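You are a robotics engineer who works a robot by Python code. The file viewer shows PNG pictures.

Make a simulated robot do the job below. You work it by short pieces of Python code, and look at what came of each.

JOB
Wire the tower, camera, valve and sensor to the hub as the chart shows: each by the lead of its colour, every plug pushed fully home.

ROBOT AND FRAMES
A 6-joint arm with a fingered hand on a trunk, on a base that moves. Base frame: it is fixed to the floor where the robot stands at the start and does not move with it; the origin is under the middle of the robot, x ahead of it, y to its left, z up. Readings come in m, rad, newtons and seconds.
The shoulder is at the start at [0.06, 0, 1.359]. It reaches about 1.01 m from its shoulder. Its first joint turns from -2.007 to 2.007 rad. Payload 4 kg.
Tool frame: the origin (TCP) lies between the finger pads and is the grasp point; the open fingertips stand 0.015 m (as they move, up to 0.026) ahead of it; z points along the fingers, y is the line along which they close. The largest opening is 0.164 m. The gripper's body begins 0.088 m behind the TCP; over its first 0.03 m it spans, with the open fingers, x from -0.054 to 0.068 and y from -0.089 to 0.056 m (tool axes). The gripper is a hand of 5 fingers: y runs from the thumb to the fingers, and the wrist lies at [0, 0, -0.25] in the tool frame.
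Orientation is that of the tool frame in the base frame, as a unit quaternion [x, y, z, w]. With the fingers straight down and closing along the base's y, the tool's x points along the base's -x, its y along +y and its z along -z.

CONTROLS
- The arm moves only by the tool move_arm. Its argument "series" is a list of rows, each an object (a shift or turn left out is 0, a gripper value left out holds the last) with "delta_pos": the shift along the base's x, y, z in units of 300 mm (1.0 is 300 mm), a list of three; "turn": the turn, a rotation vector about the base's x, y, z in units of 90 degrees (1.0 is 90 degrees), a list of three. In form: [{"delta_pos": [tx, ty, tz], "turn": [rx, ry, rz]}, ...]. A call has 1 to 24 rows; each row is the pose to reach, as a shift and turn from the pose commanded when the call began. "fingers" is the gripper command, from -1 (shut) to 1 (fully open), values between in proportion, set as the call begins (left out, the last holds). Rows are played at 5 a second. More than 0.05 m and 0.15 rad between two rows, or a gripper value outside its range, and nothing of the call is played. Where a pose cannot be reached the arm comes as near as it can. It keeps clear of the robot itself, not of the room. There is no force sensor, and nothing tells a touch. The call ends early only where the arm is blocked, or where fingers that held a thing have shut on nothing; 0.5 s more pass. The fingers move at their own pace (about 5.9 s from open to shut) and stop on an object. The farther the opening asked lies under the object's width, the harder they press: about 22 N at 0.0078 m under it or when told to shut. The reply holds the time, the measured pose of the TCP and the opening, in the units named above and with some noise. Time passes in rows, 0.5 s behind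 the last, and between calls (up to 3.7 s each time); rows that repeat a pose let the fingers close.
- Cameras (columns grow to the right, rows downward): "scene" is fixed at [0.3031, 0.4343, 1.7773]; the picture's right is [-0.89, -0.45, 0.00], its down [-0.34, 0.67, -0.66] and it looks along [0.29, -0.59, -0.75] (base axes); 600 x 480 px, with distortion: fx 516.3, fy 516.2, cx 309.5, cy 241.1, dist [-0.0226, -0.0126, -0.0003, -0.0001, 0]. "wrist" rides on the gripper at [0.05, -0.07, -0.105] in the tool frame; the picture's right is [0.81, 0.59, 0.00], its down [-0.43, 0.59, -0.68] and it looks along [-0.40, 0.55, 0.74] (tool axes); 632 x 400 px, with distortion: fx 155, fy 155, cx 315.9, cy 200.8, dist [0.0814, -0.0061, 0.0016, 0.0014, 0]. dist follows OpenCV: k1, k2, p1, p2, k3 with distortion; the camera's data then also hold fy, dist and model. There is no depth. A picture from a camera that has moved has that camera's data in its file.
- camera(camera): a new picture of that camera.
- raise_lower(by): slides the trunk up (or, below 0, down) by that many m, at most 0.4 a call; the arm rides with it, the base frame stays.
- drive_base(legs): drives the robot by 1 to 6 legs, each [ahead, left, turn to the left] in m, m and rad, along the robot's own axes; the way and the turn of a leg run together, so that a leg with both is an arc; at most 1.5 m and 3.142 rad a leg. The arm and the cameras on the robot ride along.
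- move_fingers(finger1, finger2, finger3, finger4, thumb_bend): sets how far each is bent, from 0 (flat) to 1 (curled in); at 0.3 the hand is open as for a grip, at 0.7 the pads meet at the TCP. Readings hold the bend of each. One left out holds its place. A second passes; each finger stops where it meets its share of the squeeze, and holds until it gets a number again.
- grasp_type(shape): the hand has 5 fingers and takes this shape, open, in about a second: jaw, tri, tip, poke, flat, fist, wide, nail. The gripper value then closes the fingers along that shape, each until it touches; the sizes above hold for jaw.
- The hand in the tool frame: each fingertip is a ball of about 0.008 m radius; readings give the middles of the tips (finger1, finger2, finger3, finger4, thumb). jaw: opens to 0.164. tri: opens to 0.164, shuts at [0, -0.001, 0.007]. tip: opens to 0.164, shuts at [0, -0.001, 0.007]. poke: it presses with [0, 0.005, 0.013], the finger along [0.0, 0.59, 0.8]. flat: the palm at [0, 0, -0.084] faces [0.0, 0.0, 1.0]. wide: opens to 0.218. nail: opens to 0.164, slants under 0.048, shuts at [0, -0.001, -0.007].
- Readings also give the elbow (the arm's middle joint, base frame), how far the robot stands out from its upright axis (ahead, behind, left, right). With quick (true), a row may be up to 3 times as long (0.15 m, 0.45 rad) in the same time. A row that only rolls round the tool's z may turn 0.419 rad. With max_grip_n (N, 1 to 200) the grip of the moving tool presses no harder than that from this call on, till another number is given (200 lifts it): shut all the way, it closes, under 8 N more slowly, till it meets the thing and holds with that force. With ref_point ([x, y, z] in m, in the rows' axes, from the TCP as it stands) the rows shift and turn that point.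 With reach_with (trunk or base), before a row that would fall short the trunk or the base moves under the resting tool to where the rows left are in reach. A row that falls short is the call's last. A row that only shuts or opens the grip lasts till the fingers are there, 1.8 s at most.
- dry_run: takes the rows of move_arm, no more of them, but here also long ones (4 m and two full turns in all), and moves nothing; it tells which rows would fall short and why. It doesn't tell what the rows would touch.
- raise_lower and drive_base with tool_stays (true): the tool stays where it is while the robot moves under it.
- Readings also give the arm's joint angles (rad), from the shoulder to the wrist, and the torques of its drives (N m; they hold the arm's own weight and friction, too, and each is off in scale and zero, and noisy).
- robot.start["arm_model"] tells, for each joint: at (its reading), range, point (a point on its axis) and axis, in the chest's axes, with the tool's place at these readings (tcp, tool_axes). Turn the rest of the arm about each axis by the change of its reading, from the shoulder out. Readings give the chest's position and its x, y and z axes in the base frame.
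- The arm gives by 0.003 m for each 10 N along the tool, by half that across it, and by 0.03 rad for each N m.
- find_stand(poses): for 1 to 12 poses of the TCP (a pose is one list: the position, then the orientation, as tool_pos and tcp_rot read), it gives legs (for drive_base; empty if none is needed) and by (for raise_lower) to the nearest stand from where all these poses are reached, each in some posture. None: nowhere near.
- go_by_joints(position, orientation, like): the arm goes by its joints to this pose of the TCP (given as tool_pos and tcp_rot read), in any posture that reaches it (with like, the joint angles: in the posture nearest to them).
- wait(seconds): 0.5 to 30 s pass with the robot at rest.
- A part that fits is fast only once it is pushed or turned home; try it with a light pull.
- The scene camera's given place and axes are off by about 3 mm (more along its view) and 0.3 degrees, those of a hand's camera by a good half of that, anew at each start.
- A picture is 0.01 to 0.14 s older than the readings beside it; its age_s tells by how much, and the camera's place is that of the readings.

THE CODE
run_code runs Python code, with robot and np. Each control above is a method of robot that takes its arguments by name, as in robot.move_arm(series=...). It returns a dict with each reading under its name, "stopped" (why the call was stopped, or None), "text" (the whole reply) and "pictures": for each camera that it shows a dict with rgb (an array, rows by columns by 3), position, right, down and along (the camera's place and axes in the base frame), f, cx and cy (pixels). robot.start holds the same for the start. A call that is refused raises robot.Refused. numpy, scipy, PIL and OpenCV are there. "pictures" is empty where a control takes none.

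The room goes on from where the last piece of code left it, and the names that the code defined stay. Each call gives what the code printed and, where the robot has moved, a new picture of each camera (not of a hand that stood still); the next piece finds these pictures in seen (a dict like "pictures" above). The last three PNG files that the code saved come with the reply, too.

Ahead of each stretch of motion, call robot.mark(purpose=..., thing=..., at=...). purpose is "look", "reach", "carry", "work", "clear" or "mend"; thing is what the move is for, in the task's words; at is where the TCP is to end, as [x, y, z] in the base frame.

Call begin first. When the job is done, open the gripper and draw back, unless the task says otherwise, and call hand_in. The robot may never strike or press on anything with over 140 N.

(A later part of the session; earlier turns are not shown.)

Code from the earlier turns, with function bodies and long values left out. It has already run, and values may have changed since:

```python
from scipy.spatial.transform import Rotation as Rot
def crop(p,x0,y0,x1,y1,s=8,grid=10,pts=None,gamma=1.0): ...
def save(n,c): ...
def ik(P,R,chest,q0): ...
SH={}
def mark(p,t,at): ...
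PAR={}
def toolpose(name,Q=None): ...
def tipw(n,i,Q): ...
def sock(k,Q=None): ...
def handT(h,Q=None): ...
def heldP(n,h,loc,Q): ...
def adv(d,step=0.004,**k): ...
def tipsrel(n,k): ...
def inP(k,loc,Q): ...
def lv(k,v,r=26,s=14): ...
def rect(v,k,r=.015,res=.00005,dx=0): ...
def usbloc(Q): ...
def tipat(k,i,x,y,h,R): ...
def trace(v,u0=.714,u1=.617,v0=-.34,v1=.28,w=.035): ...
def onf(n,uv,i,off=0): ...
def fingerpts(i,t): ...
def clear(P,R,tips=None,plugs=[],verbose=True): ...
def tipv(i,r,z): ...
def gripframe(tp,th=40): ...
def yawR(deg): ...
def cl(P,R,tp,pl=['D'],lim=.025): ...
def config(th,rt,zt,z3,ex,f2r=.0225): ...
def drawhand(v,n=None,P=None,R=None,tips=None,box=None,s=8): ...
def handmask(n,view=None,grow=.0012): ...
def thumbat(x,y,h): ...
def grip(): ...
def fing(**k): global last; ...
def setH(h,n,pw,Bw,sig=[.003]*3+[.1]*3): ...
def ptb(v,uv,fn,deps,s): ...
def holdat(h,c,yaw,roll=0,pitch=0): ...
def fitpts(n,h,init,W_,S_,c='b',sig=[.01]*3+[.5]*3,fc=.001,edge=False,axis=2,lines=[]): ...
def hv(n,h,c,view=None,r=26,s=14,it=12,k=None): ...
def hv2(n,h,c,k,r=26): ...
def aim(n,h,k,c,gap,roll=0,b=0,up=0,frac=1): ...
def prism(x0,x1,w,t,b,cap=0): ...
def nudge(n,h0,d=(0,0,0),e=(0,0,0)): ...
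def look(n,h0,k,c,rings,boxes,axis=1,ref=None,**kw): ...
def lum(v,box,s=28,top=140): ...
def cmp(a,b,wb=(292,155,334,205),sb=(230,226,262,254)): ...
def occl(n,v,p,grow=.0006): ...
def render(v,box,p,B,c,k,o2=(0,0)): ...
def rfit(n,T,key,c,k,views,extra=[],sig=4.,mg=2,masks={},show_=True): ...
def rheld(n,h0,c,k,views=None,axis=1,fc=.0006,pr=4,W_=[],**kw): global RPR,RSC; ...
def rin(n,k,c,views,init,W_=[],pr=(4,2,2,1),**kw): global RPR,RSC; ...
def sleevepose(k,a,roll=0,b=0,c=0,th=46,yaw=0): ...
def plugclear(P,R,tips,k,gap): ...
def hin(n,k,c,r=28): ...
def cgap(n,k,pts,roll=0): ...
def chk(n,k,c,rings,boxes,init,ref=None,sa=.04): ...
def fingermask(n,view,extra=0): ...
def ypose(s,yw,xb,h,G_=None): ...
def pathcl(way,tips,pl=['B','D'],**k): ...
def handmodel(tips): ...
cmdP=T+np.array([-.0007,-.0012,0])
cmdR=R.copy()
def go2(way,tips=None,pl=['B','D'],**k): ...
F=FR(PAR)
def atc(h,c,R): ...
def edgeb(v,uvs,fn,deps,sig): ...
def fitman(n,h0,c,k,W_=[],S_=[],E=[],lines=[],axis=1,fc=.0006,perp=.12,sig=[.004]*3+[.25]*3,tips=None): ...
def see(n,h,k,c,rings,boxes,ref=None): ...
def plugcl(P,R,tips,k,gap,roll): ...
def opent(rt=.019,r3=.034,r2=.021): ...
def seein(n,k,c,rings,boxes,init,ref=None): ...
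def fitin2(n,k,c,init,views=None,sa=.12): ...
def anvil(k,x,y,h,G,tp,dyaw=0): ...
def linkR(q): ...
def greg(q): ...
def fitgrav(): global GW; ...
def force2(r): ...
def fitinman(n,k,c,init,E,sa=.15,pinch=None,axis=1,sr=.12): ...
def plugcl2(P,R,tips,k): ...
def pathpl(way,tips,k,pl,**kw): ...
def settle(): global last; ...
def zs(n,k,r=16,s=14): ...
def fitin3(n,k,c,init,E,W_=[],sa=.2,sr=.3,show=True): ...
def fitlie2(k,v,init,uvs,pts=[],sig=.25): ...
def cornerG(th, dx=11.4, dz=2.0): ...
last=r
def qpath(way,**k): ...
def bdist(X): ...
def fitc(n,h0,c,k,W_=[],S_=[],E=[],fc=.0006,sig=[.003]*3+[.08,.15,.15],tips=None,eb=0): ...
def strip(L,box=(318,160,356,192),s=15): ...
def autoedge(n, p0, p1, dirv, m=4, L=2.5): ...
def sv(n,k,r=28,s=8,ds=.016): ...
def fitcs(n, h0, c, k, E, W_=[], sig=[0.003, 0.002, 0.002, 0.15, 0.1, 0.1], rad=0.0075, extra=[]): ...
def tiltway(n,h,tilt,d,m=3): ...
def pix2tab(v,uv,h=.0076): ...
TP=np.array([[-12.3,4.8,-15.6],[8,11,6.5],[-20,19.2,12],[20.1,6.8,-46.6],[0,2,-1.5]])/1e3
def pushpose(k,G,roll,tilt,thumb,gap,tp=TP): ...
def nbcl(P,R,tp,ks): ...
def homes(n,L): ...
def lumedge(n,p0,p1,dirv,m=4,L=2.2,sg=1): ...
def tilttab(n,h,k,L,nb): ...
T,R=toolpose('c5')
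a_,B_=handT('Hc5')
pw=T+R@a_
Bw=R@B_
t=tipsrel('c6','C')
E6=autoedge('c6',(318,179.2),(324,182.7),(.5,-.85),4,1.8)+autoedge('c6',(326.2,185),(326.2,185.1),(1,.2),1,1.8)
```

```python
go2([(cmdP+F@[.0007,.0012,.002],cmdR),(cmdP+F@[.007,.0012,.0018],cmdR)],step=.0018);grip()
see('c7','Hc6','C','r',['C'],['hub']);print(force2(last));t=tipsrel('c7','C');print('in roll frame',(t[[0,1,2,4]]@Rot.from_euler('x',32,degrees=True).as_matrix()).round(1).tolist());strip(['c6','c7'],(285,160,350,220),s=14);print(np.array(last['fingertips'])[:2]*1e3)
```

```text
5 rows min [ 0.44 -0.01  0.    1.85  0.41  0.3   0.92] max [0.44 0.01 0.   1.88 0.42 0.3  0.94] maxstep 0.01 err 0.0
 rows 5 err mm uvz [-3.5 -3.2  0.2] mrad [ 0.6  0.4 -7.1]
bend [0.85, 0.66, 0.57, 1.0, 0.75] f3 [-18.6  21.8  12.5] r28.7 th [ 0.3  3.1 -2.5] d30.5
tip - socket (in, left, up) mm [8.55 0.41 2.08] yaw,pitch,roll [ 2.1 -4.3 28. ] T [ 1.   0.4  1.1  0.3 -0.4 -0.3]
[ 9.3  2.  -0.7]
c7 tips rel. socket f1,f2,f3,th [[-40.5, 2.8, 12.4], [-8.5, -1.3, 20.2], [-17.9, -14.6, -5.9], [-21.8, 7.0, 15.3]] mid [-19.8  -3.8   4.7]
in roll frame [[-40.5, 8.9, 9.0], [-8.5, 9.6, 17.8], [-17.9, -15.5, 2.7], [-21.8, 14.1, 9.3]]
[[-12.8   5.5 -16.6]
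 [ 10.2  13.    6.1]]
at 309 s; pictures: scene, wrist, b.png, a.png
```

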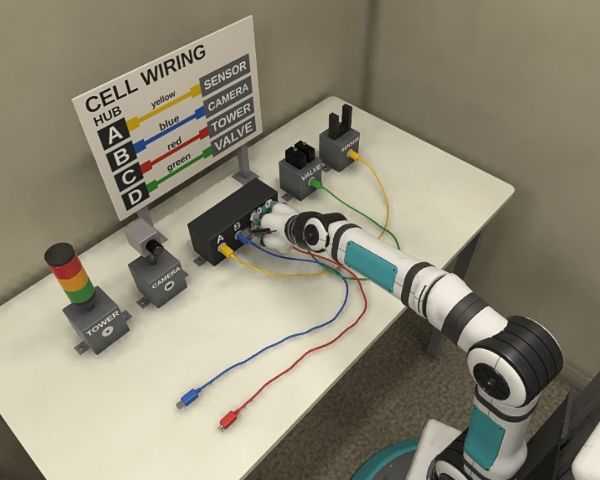

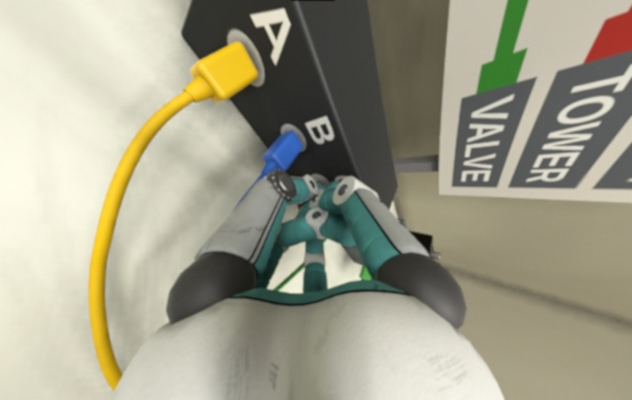

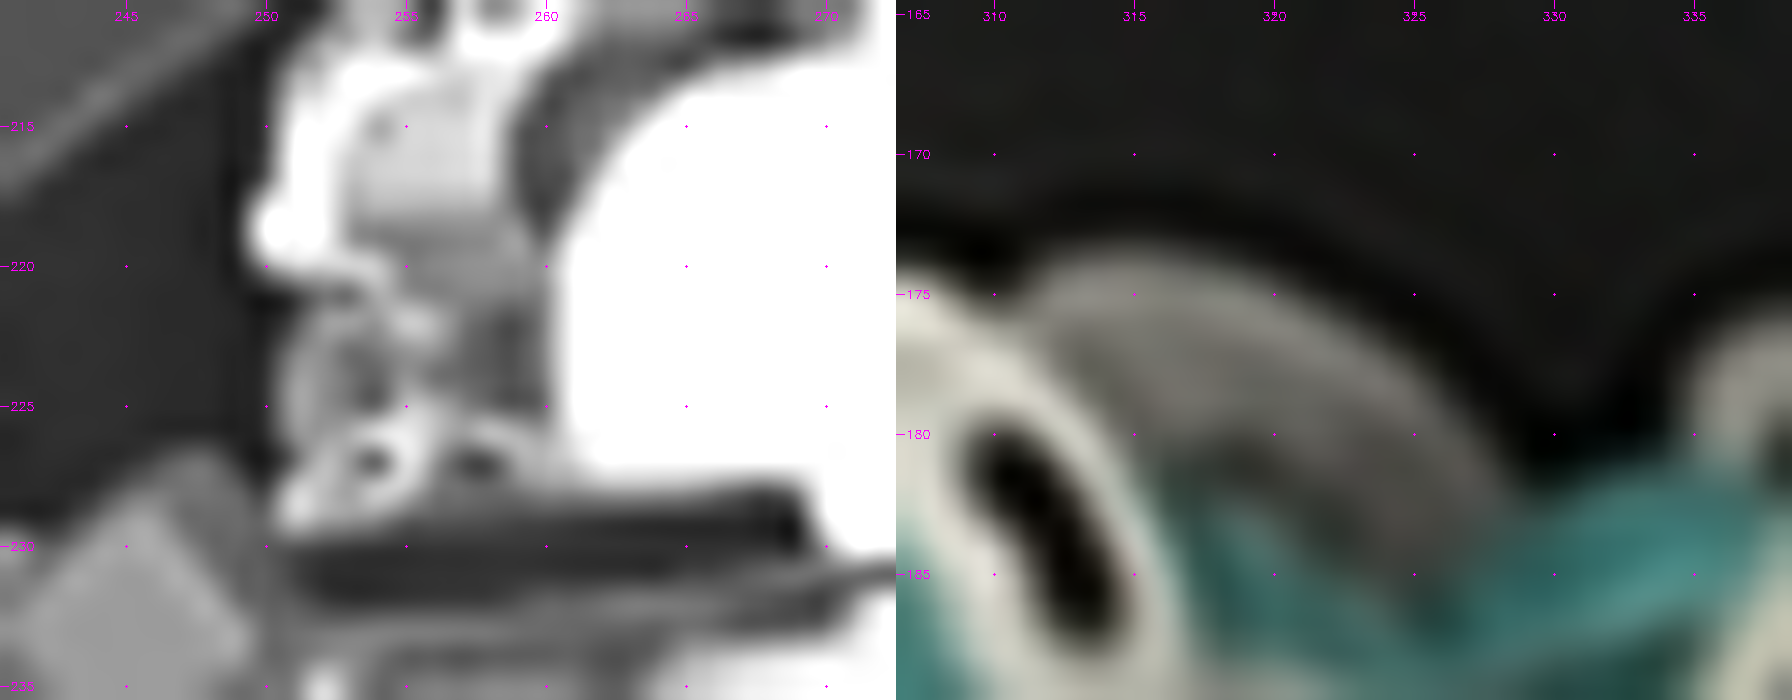

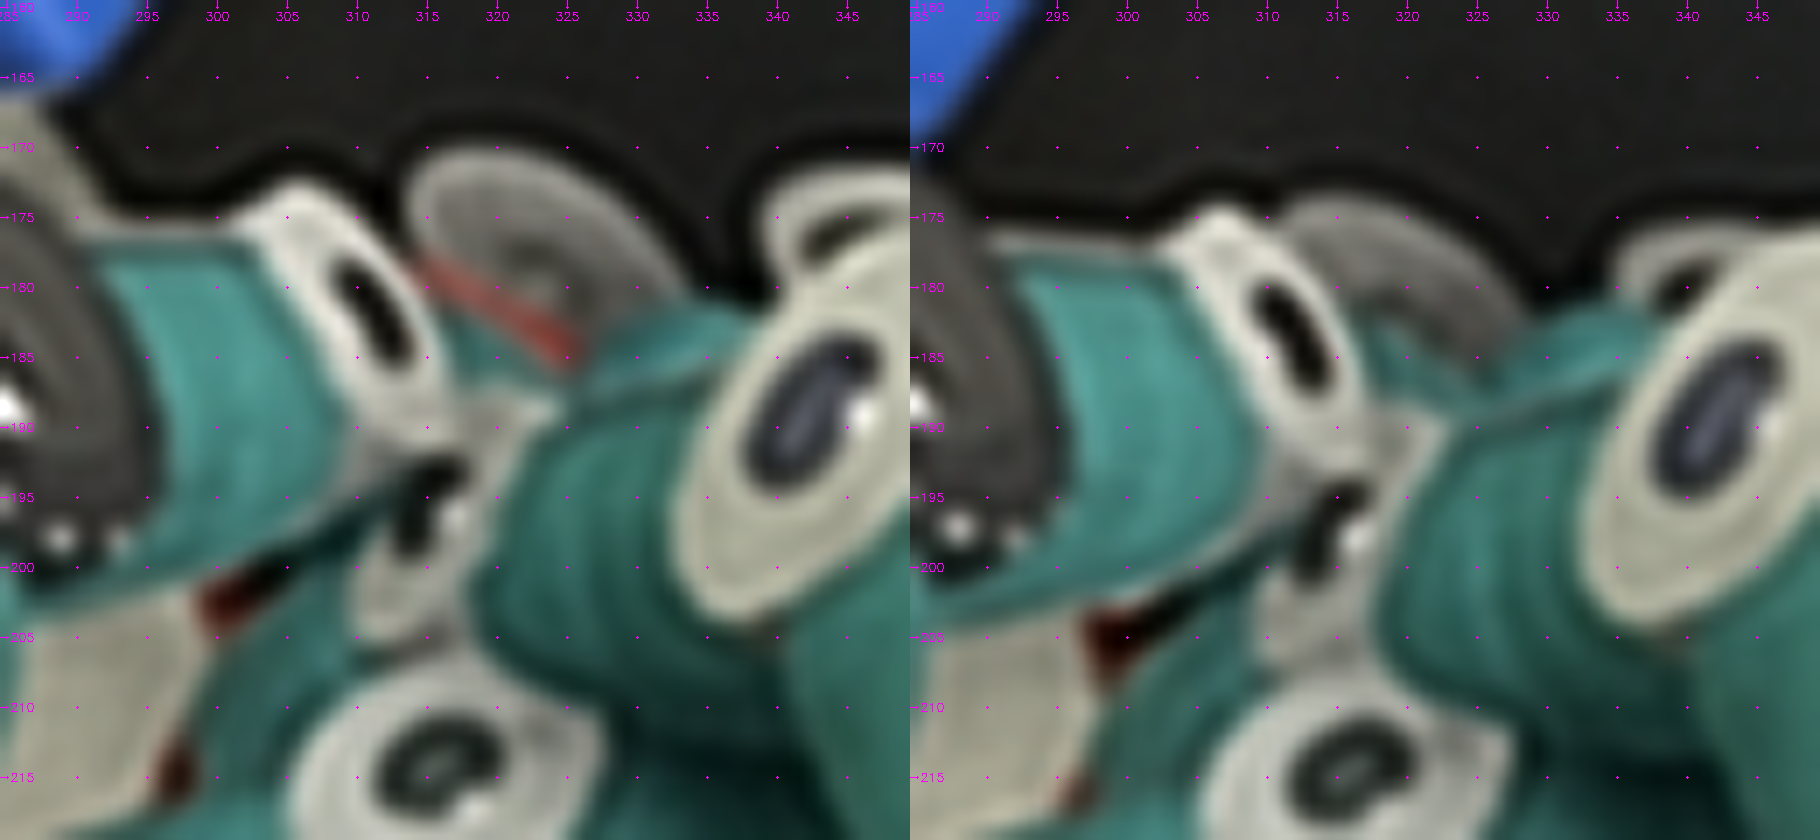

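```python
fitcs('c7','Hc6','r','C',[('','body',[(296.6,204.5),(297.3,207.5)],.4),('','boot',[(295.3,215.3),(294.6,217)],.8)],sig=[.003,.002,.002,.1,.1,.1],extra=[0]);hv2('c7','Hc7','r','C')
print('rear centre',((heldP('c7','Hc7',np.array([-.015,0,0]),PAR)-sock('C'))@F*1e3).round(1));print(nbcl(*toolpose('c7'),np.array(last['fingertips']),'BD'))
save('/tmp/b.png',np.hstack([crop(SH[n],160,200,400,440,3,20) for n in('c6_s','c7_s')]))
```

```text
sd [0.3 0.4 0.4] [4.3 1.  1.2] res [[-0.2, 0.4], [-0.4, 0.3], [-0.3, 0.0, -0.2, 0.1, 0.0]] 
 tips in plug f1,f2,f3,th [[-21.1, 9.9, 9.6], [10.9, 9.2, 18.3], [0.7, -14.9, 2.1], [-2.2, 14.4, 9.9]]
tip - socket (in, left, up) mm [5.94 0.09 0.06] yaw,pitch,roll [ 1.5 -1.1 29.6] T [ 1.   0.4  1.1  0.3 -0.4 -0.3]
rear centre [-34.   -0.9  -0.7]
{'B': [(10.2, 'th'), (15.7, 'th')], 'D': [(6.1, 'f3'), (9.0, 'f3')]}
at 309 s; pictures: a.png, b.png
```

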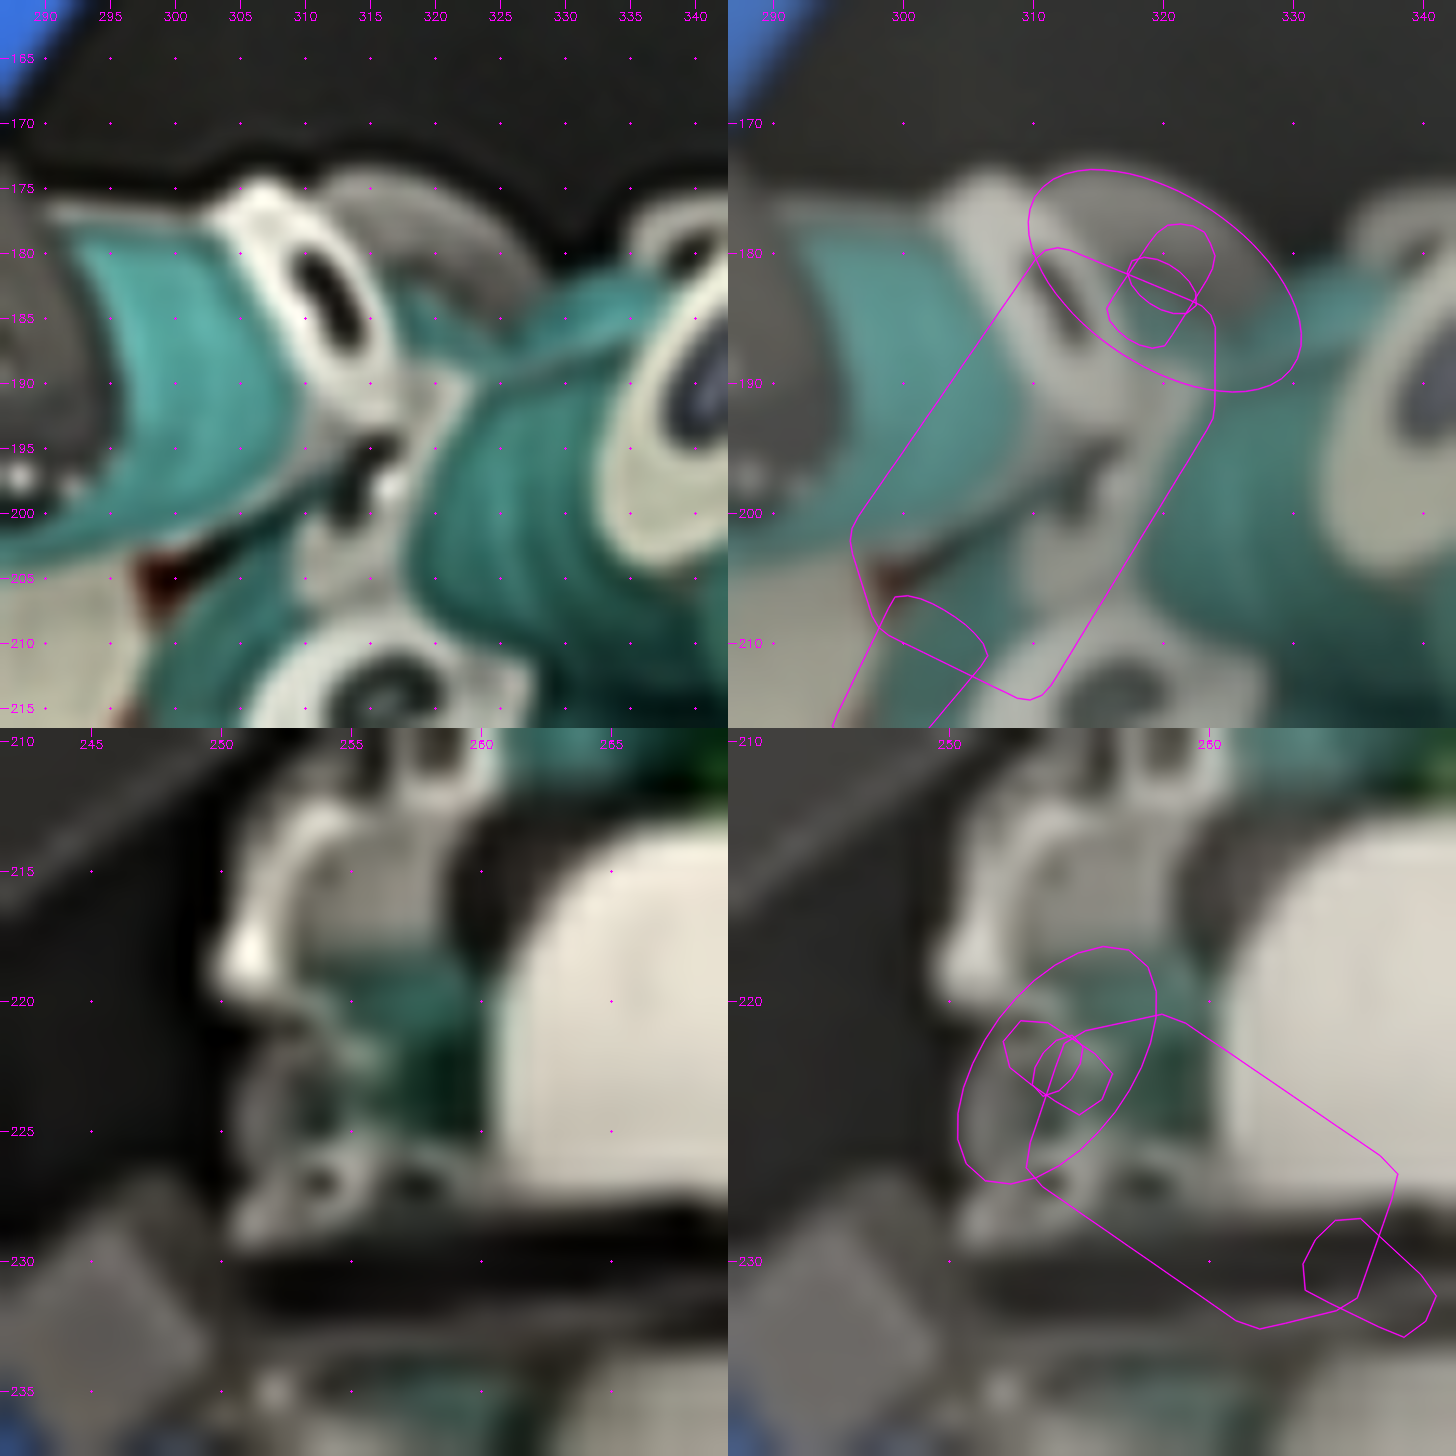

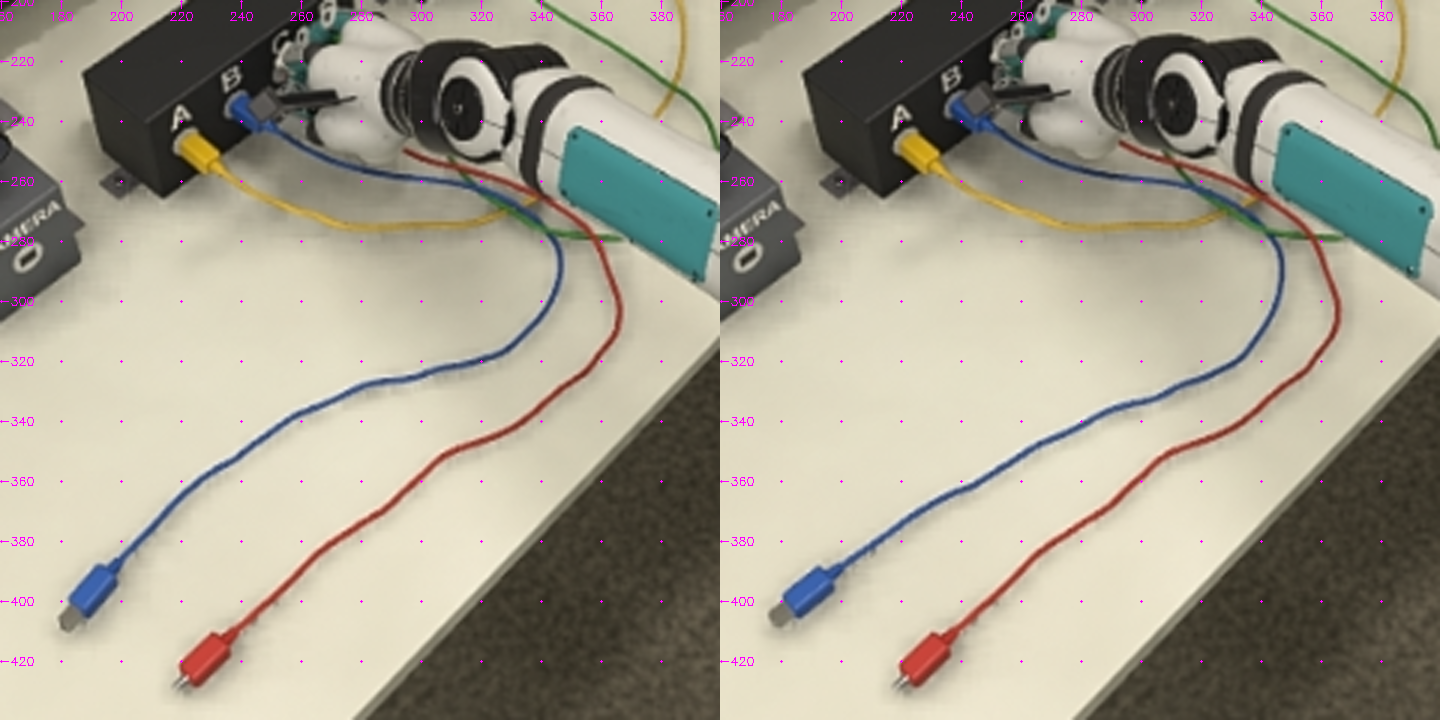

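```python
fing(finger2=.678)
adv([.007,.0006,-.001],step=.002,quiet=True);grip()
see('c8','Hc7','C','r',['C'],['hub']);print(force2(last));t=tipsrel('c8','C');print('in roll frame',(t[[0,1,2,4]]@Rot.from_euler('x',32,degrees=True).as_matrix()).round(1).tolist());strip(['c7','c8'],(285,160,350,220),s=14);print(np.array(last['fingertips'])[:2]*1e3)
```

```text
t 310.8 None bend [0.85, 0.67, 0.57, 1.0, 0.76] f3 [-18.6  21.8  12.5] r28.7 th [ 0.3  3.1 -2.5] d30.5
 rows 4 err mm uvz [-7.5 -3.3  3.5] mrad [ 1.9  2.8 -9. ]
bend [0.85, 0.68, 0.57, 1.0, 0.77] f3 [-18.6  21.8  12.5] r28.7 th [-0.3  2.5 -1.1] d29.9
tip - socket (in, left, up) mm [8.24 0.46 1.1 ] yaw,pitch,roll [ 1.4 -1.1 29.6] T [ 0.3  0.5 -0.2  0.3  0.   0.1]
[19.1  2.3 -3.2]
c8 tips rel. socket f1,f2,f3,th [[-39.2, 4.8, 14.4], [-6.8, 1.0, 18.8], [-15.6, -14.1, -4.9], [-18.7, 7.9, 15.0]] mid [-17.1  -3.1   5. ]
in roll frame [[-39.2, 11.7, 9.6], [-6.8, 10.9, 15.4], [-15.6, -14.6, 3.3], [-18.7, 14.7, 8.5]]
[[-12.3   4.  -18. ]
 [  8.2  10.7   6.9]]
at 312 s; pictures: scene, wrist, b.png, a.png
```

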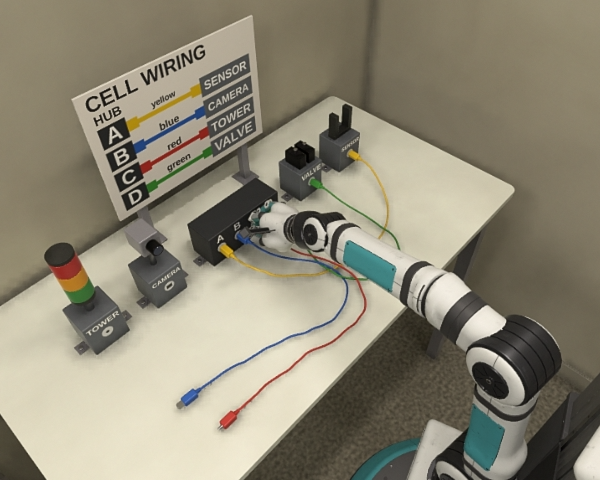

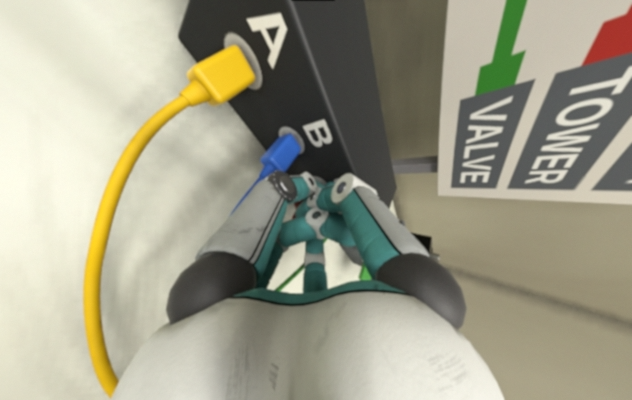

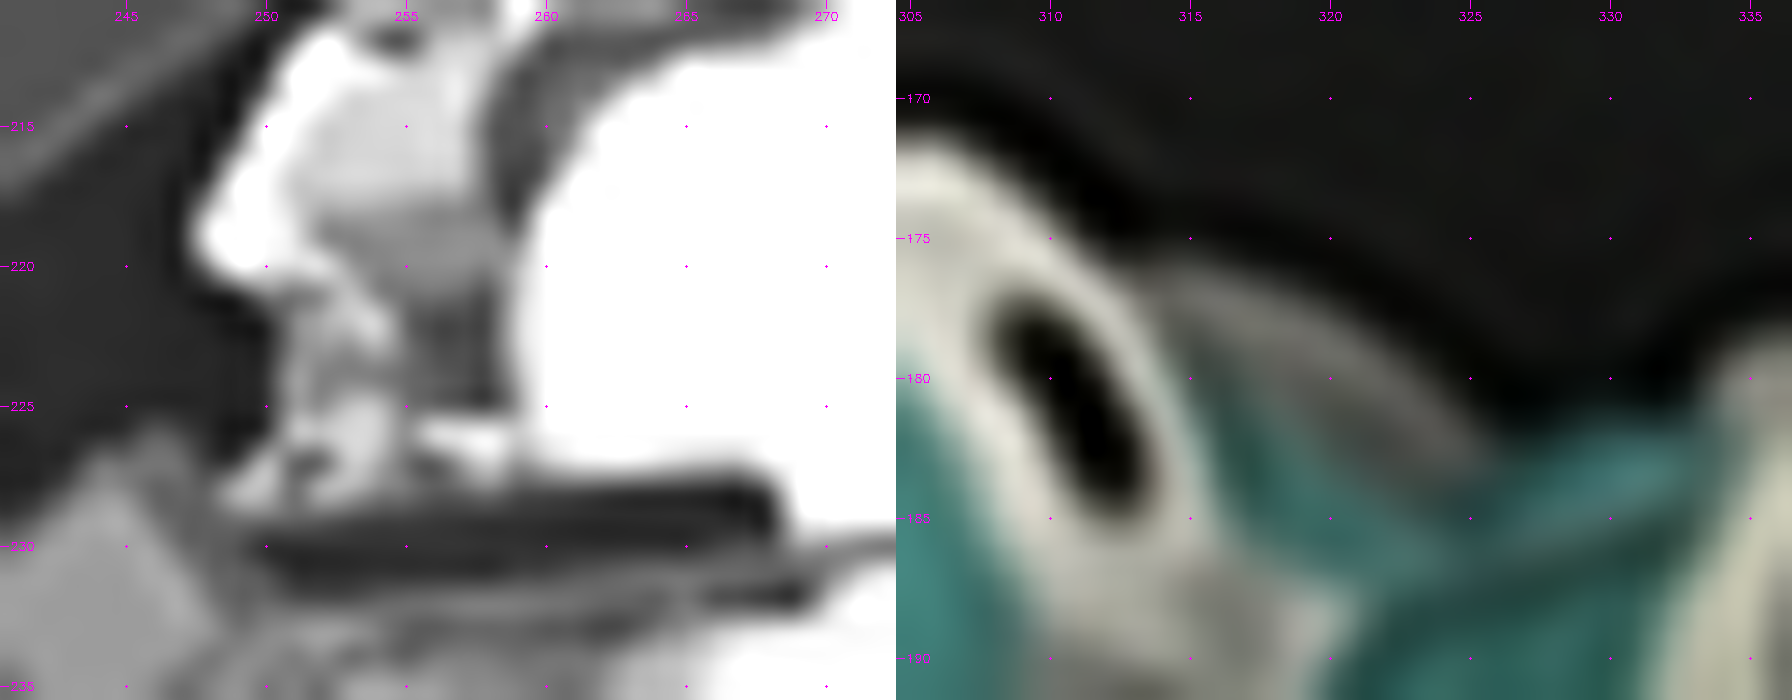

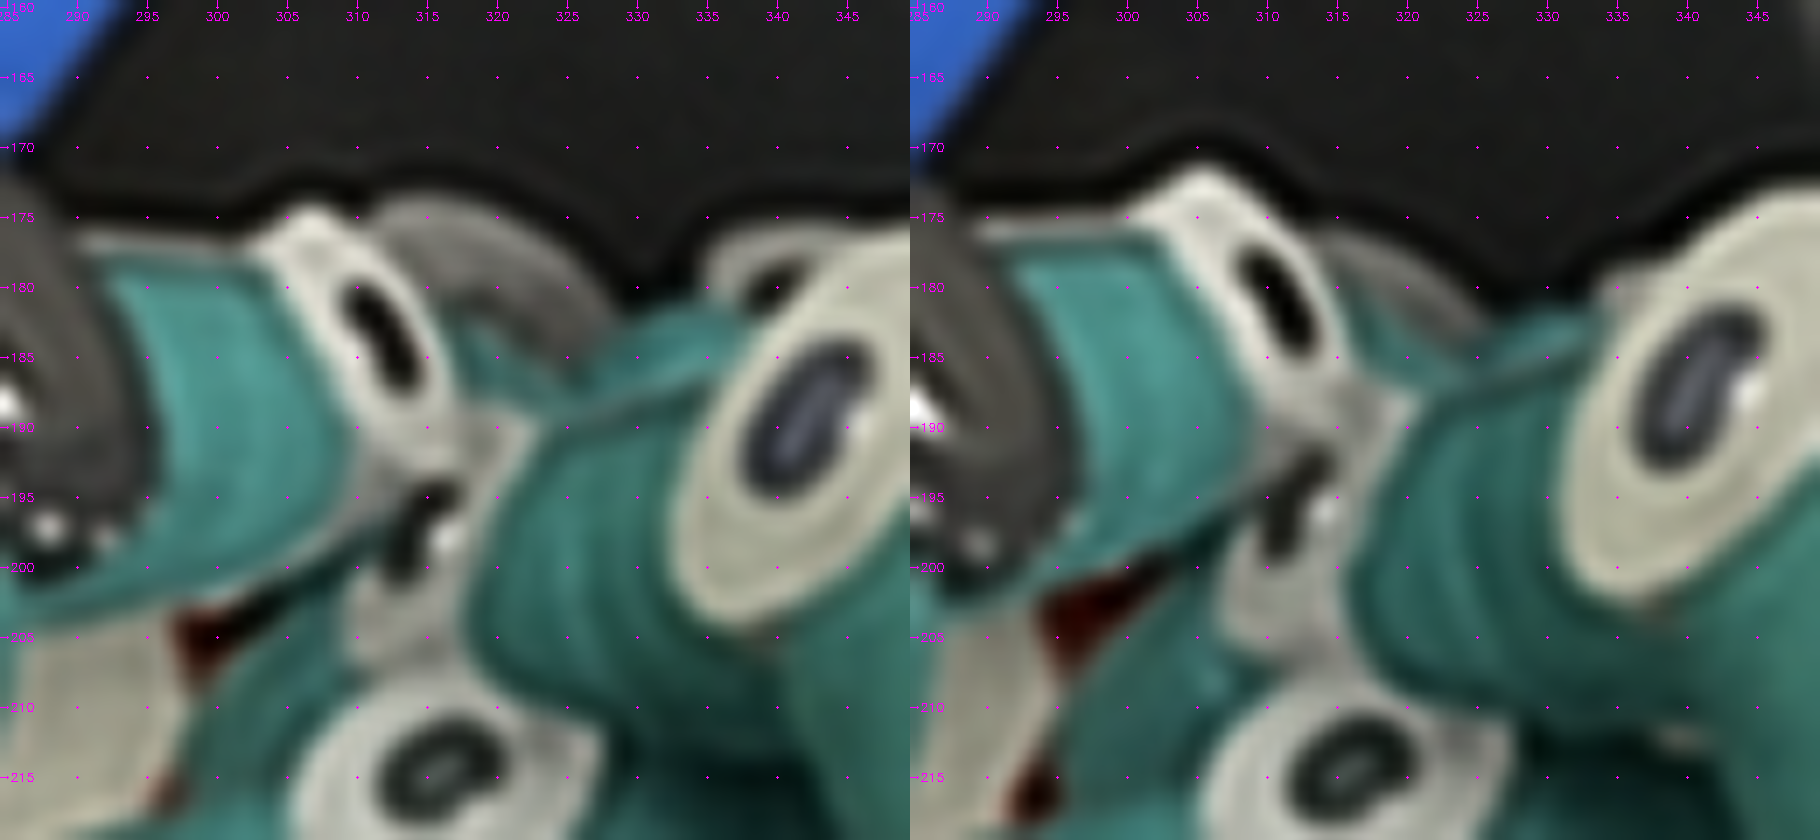

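```python
fitcs('c8','Hc7','r','C',[('','body',[(293.7,203.8),(294.6,207)],.4),('','boot',[(292.7,214),(291.4,217)],.8)],sig=[.003,.002,.002,.1,.1,.1],extra=[0]);hv2('c8','Hc8','r','C')
print('rear centre',((heldP('c8','Hc8',np.array([-.015,0,0]),PAR)-sock('C'))@F*1e3).round(1));print(cl(*toolpose('c8'),np.array(last['fingertips']),[]))
```

```text
sd [0.4 0.4 0.4] [3.9 0.9 1.2] res [[-0.0, -0.3], [0.3, 0.2], [-0.4, -0.6, 0.4, 0.0, 0.1]] 
 tips in plug f1,f2,f3,th [[-20.2, 11.0, 11.0], [12.4, 10.4, 15.9], [3.5, -14.9, 3.5], [0.3, 14.2, 9.4]]
tip - socket (in, left, up) mm [ 6.11 -0.07  0.07] yaw,pitch,roll [-1.3 -1.  30.8] T [ 0.3  0.5 -0.2  0.3  0.   0.1]
rear centre [-33.9   0.9  -0.6]
{'hub': (-0.4, 'f2')}
at 312 s; pictures: a.png
```

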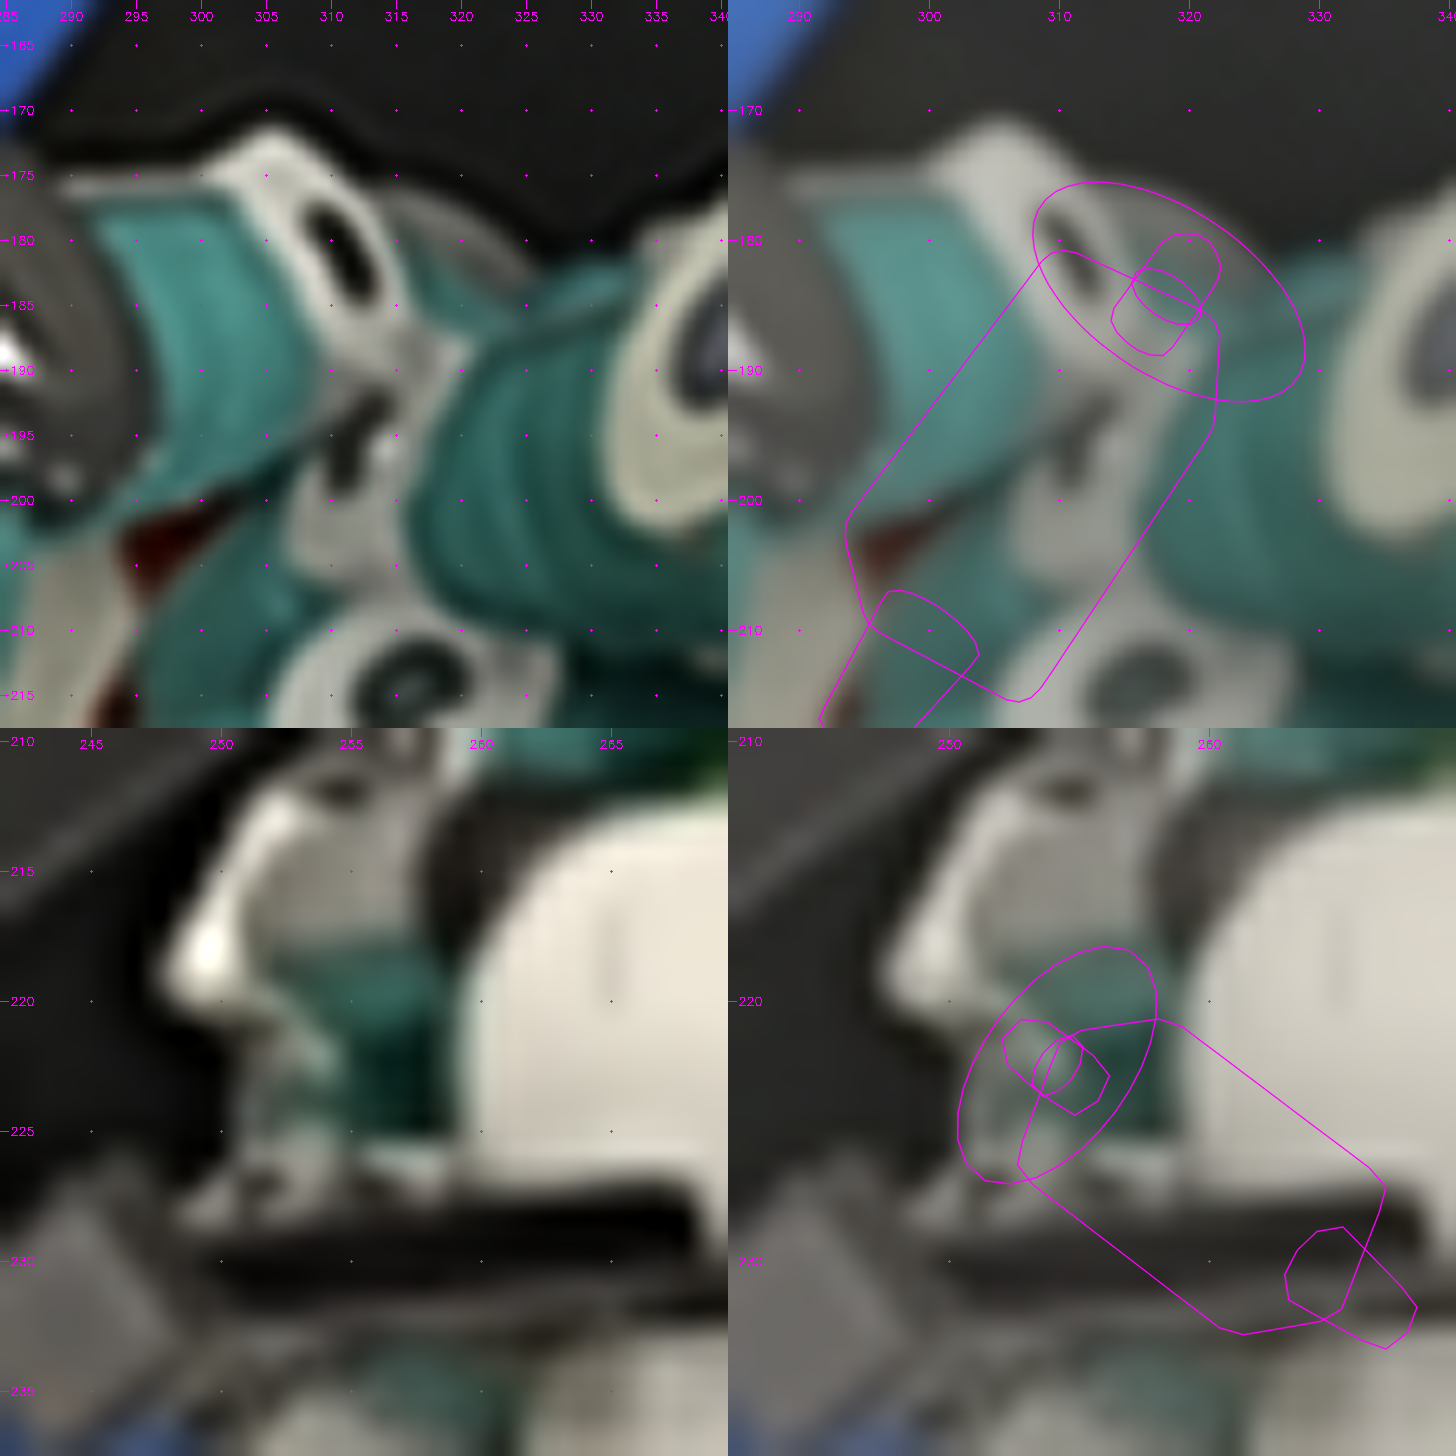

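```python
mark('work','light pull on the red plug in hub socket C',cmdP+F@[-.018,0,0])
adv([-.018,-.0012,.0012],step=.004,quiet=True);grip()
see('c9','Hc8','C','r',['C'],['hub']);print(force2(last));t=tipsrel('c9','C');print('in roll frame',(t[[0,1,2,4]]@Rot.from_euler('x',32,degrees=True).as_matrix()).round(1).tolist());strip(['a24','c9'],(285,160,350,220),s=14)
```

```text
rows 5 err mm uvz [2.2 0.2 1.3] mrad [ 1.3 -1.3 -4.2]
bend [0.84, 0.66, 0.58, 1.0, 0.77] f3 [-16.6  22.2  13.4] r27.7 th [-0.3  2.5 -1.1] d29.4
tip - socket (in, left, up) mm [-2.04  2.05 -1.2 ] yaw,pitch,roll [-0.9 -1.  30.8] T [ 0.2  0.1 -0.5  0.4  0.  -0.2]
[-2.1  0.2 -0.7]
c9 tips rel. socket f1,f2,f3,th [[-45.8, 5.9, 12.1], [-14.2, 1.9, 18.3], [-21.8, -12.3, -5.0], [-26.9, 9.9, 13.7]] mid [-24.3  -1.2   4.4]
in roll frame [[-45.8, 11.4, 7.1], [-14.2, 11.3, 14.5], [-21.8, -13.0, 2.3], [-26.9, 15.6, 6.4]]
at 313 s; pictures: scene, wrist, b.png, a.png
```

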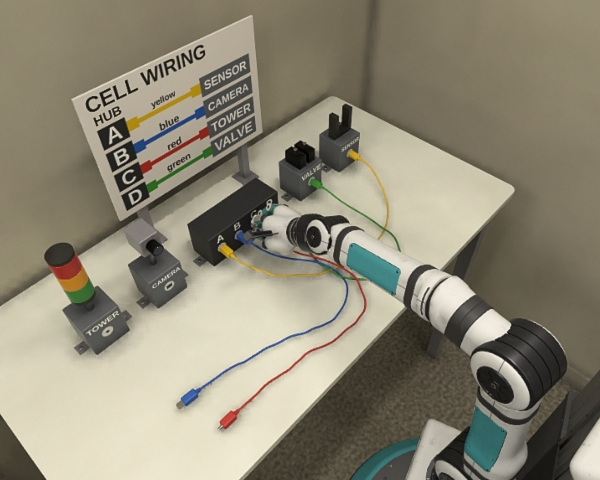

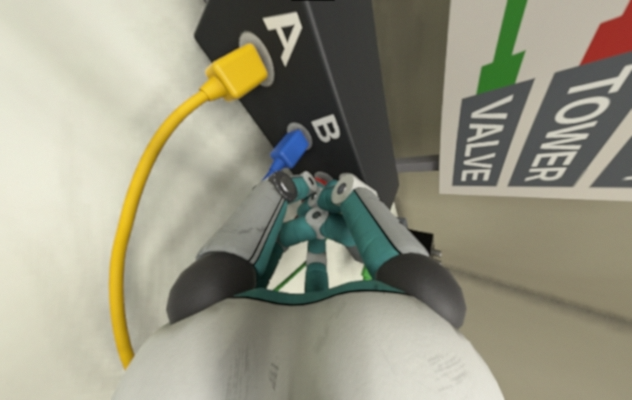

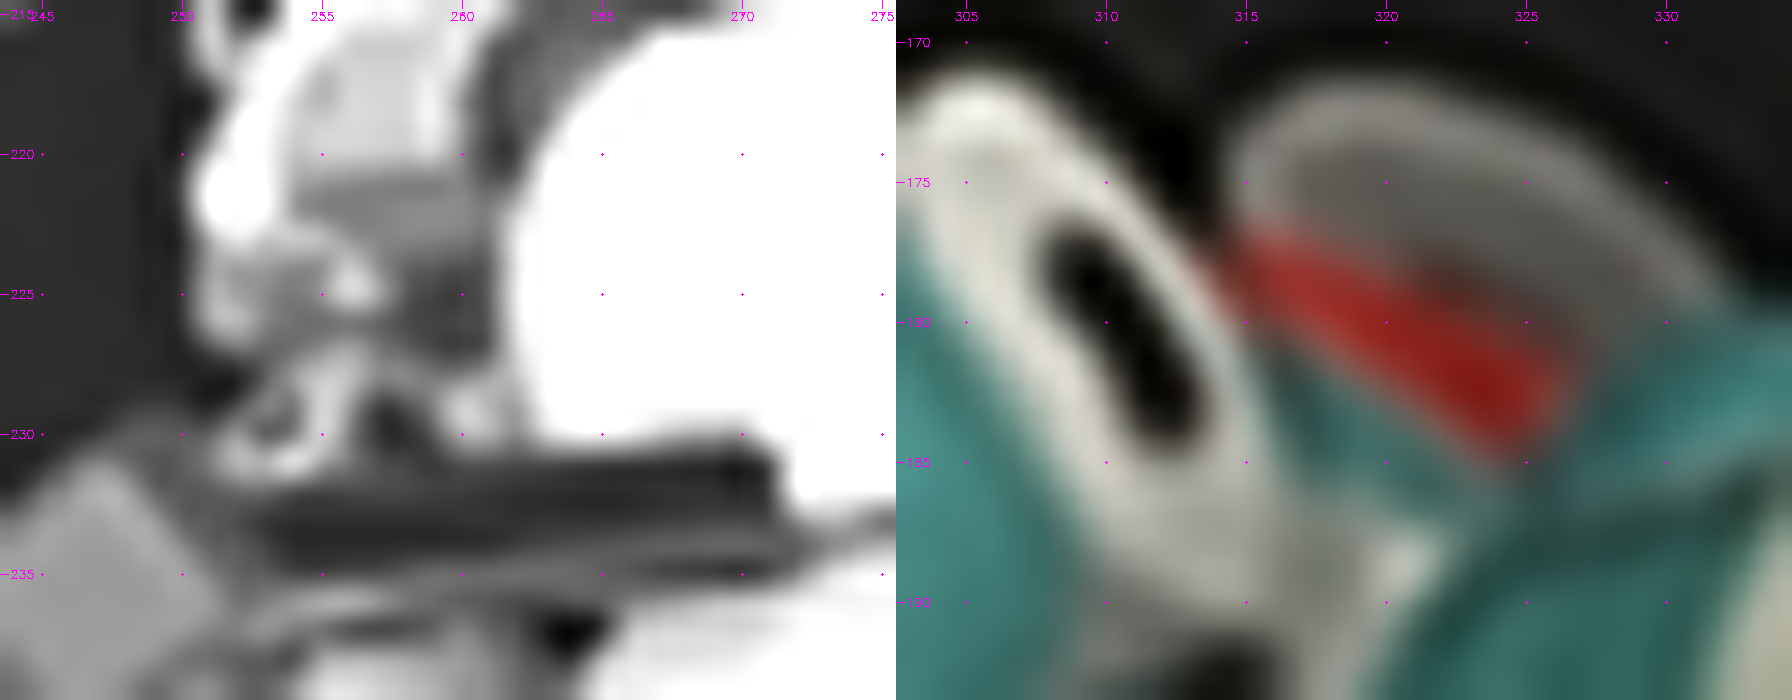

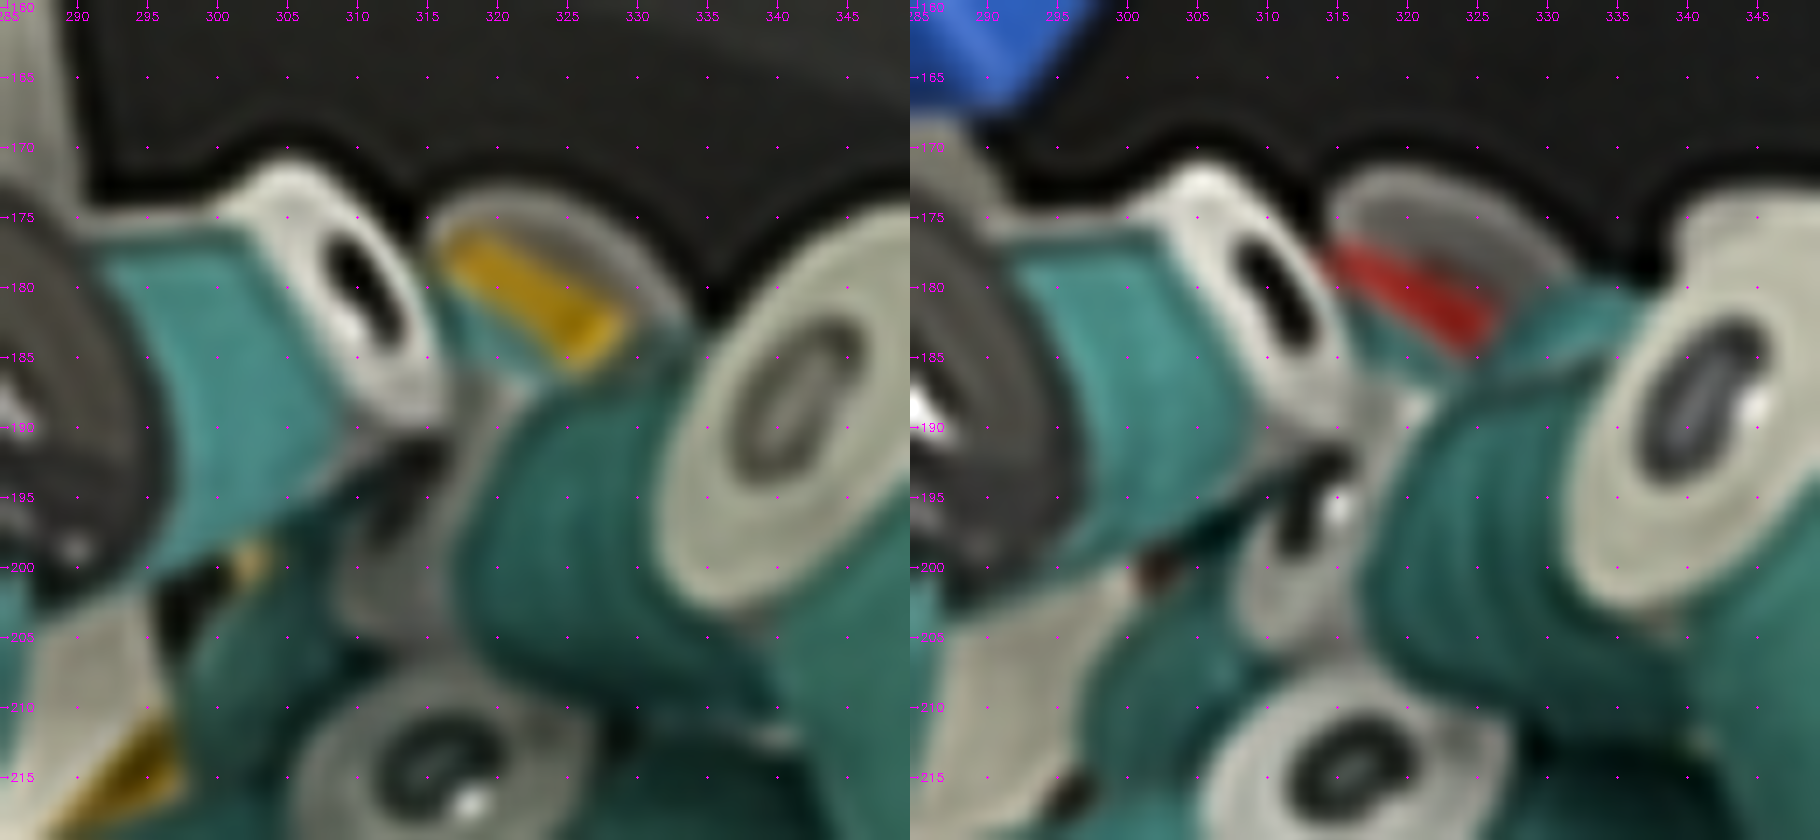

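```python
E9=autoedge('c9',(318,177.3),(325,180.5),(.42,-.9),4,1.8)
fitcs('c9','Hc6','r','C',[('','body',E9+[(300.5,200.3)],.4),('','boot',[(295.3,215),(293.8,217)],.9)],sig=[.005,.003,.003,.1,.1,.1])
tp=np.array(last['fingertips']);print(tp[:2]*1e3);T,R=toolpose('c9');mid=(tp[2]+tp[4])/2
Bw=F@Rot.from_euler('x',30,degrees=True).as_matrix()
Ba=F@Rot.from_euler('x',11,degrees=True).as_matrix();print('tool z, yellow',(toolpose('a23')[1][:,2]@Ba).round(2),'red',(R[:,2]@Bw).round(2))
for tl,yw,rl in((0,0,0),(4,7,0),(7,6,0),(7,6,-5),(10,4,-3),(12,0,0),(14,3,0)):
    Q=Bw@Rot.from_euler('XZY',[rl,yw,-tl],degrees=True).as_matrix()@Bw.T;R2=Q@R;B2=Bw@Rot.from_euler('x',rl,degrees=True).as_matrix()
    T2=sock('C')+B2@[0,0,.0048]-R2@mid;T2=T2-F[:,0]*(.0385+((T2+R2@TP[0]-sock('C'))@F)[0])
    tq=tp.copy();tq[0]=TP[0];tq[1]=tipv(1,.0135,.007)
    print(tl,yw,rl,((T2+tq[[0,1,2,4]]@R2.T-sock('C'))@B2*1e3).round(1).tolist(),nbcl(T2,R2,tq,'BD'),cl(T2,R2,tq,[]),ik(T2,R2,np.array(last['chest position']),last['joint angles'])[0].round(2)[4:])
```

```text
sd [0.3 0.4 0.5] [4.2 1.3 1.3] res [[0.2, 0.3, 0.4, 0.0, -0.7], [4.6, 7.2], [-2.0, -0.8, 0.4, 0.3]] 
 tips in plug f1,f2,f3,th [[-26.4, 9.7, 9.0], [5.4, 10.3, 15.3], [-2.0, -13.9, 2.8], [-7.7, 14.5, 7.7]]
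tip - socket (in, left, up) mm [ 5.61 -0.01  0.14] yaw,pitch,roll [-2.3 -0.8 30.7] T [ 0.2  0.1 -0.5  0.4  0.  -0.2]
[[-12.4   4.7 -16.1]
 [  9.   12.    7.2]]
tool z, yellow [ 0.87 -0.23 -0.43] red [ 0.84 -0.28 -0.46]
0 0 0 [[-38.5, 9.8, 7.8], [-8.2, 9.9, 14.0], [-15.0, -14.2, 2.3], [-20.1, 14.2, 7.3]] {'B': [(8.6, 'th'), (14.7, 'th')], 'D': [(8.3, 'f3'), (11.6, 'f3')]} {'hub': (0.9, 'f2')} [0.43 0.31 0.92]
4 7 0 [[-38.5, 7.2, 6.3], [-8.9, 10.9, 14.6], [-11.9, -13.8, 2.4], [-20.8, 13.8, 7.2]] {'B': [(9.5, 'th'), (12.4, 'th')], 'D': [(6.1, 'f3'), (6.7, 'f3')]} {'hub': (1.6, 'f2')} [1.18 0.26 0.12]
7 6 0 [[-38.5, 7.5, 5.2], [-9.3, 10.7, 15.1], [-12.1, -13.9, 2.6], [-20.7, 13.9, 7.0]] {'B': [(8.0, 'th'), (10.7, 'th')], 'D': [(7.4, 'f3'), (7.2, 'f3')]} {'hub': (2.0, 'f2')} [ 1.39  0.19 -0.06]
7 6 -5 [[-38.5, 7.5, 5.2], [-9.3, 10.7, 15.1], [-12.1, -13.9, 2.6], [-20.7, 13.9, 7.0]] {'B': [(5.8, 'th'), (6.6, 'th')], 'D': [(7.4, 'f3'), (9.4, 'f3')]} {'hub': (2.0, 'f2')} [ 1.36  0.14 -0.1 ]
10 4 -3 [[-38.5, 8.3, 4.1], [-9.8, 10.5, 15.5], [-12.8, -14.0, 2.7], [-20.6, 14.0, 6.9]] {'B': [(4.8, 'th'), (6.7, 'th')], 'D': [(8.5, 'f3'), (10.1, 'f3')]} {'hub': (2.5, 'f2')} [ 1.83  0.08 -0.5 ]
12 0 0 [[-38.5, 9.8, 3.4], [-10.1, 9.9, 15.8], [-14.3, -14.2, 2.8], [-20.4, 14.2, 6.8]] {'B': [(4.1, 'th'), (8.5, 'th')], 'D': [(10.4, 'f3'), (12.7, 'f3')]} {'hub': (2.8, 'f2')} [-0.15 -0.01  1.57]
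14 3 0 [[-38.5, 8.7, 2.7], [-10.6, 10.3, 16.0], [-13.1, -14.1, 2.9], [-20.8, 14.1, 6.7]] {'B': [(4.5, 'th'), (7.1, 'th')], 'D': [(9.6, 'f3'), (10.3, 'f3')]} {'hub': (3.3, 'f2')} [-0.44 -0.11  1.84]
at 313 s; pictures: none, as the robot has not moved
```

```python
mark('work','press red plug home in hub socket C',cmdP+F@[.018,0,0])
w=[];off=Bw@np.array([0,0,.0044])-(T+R@mid-sock('C'));off-=F[:,0]*(off@F[:,0]);print(off@F*1e3)
for f in(1/3,2/3,1):
    Q=Bw@Rot.from_euler('ZY',[7*f,-5*f],degrees=True).as_matrix()@Bw.T;w.append((cmdP+R@mid-Q@R@mid+(off+F[:,0]*.007)*f,Q@cmdR))
w.append((w[-1][0]+F@[.006,0,-.0007],w[-1][1]))
go2(w,step=.002,rstep=.025);grip()
def rollrep(n,k,ro):
    t=np.array([(tipw(n,i,PAR)-sock(k))@F for i in(0,1,2,4)])*1e3;print(n,'force',force2(SH[n]['r']),'f1,f2,f3,th in roll frame',(t@Rot.from_euler('x',ro,degrees=True).as_matrix()).round(1).tolist())
see('c10','Hc9','C','r',['C'],['hub']);rollrep('c10','C',30);strip(['c8','c10'],(285,160,350,220),s=14)
```

```text
[-1.27541549e-14 -9.84371280e-01 -5.70745845e-01]
10 rows min [ 0.44 -0.02  0.    1.88  0.42  0.24  0.02] max [ 0.49 -0.    0.    1.97  1.29  0.3   0.93] maxstep 0.17 err 0.0
 rows 10 err mm uvz [-5.5 -0.5  3.1] mrad [-1.1  7.  -6.7]
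bend [0.85, 0.66, 0.57, 1.0, 0.77] f3 [-18.7  22.3  13. ] r29.1 th [-1.7  3.1 -1.7] d29.6
tip - socket (in, left, up) mm [11.43 -0.71  4.07] yaw,pitch,roll [ 1.  -8.3 30.9] T [ 0.5 -0.6 -1.   0.7  0.1 -0.5]
c10 force [10.4  0.4 -1.9] f1,f2,f3,th in roll frame [[-43.0, 4.7, 6.6], [-10.6, 9.7, 16.8], [-15.5, -16.1, 2.1], [-24.1, 11.7, 7.5]]
at 316 s; pictures: scene, wrist, b.png, a.png
```

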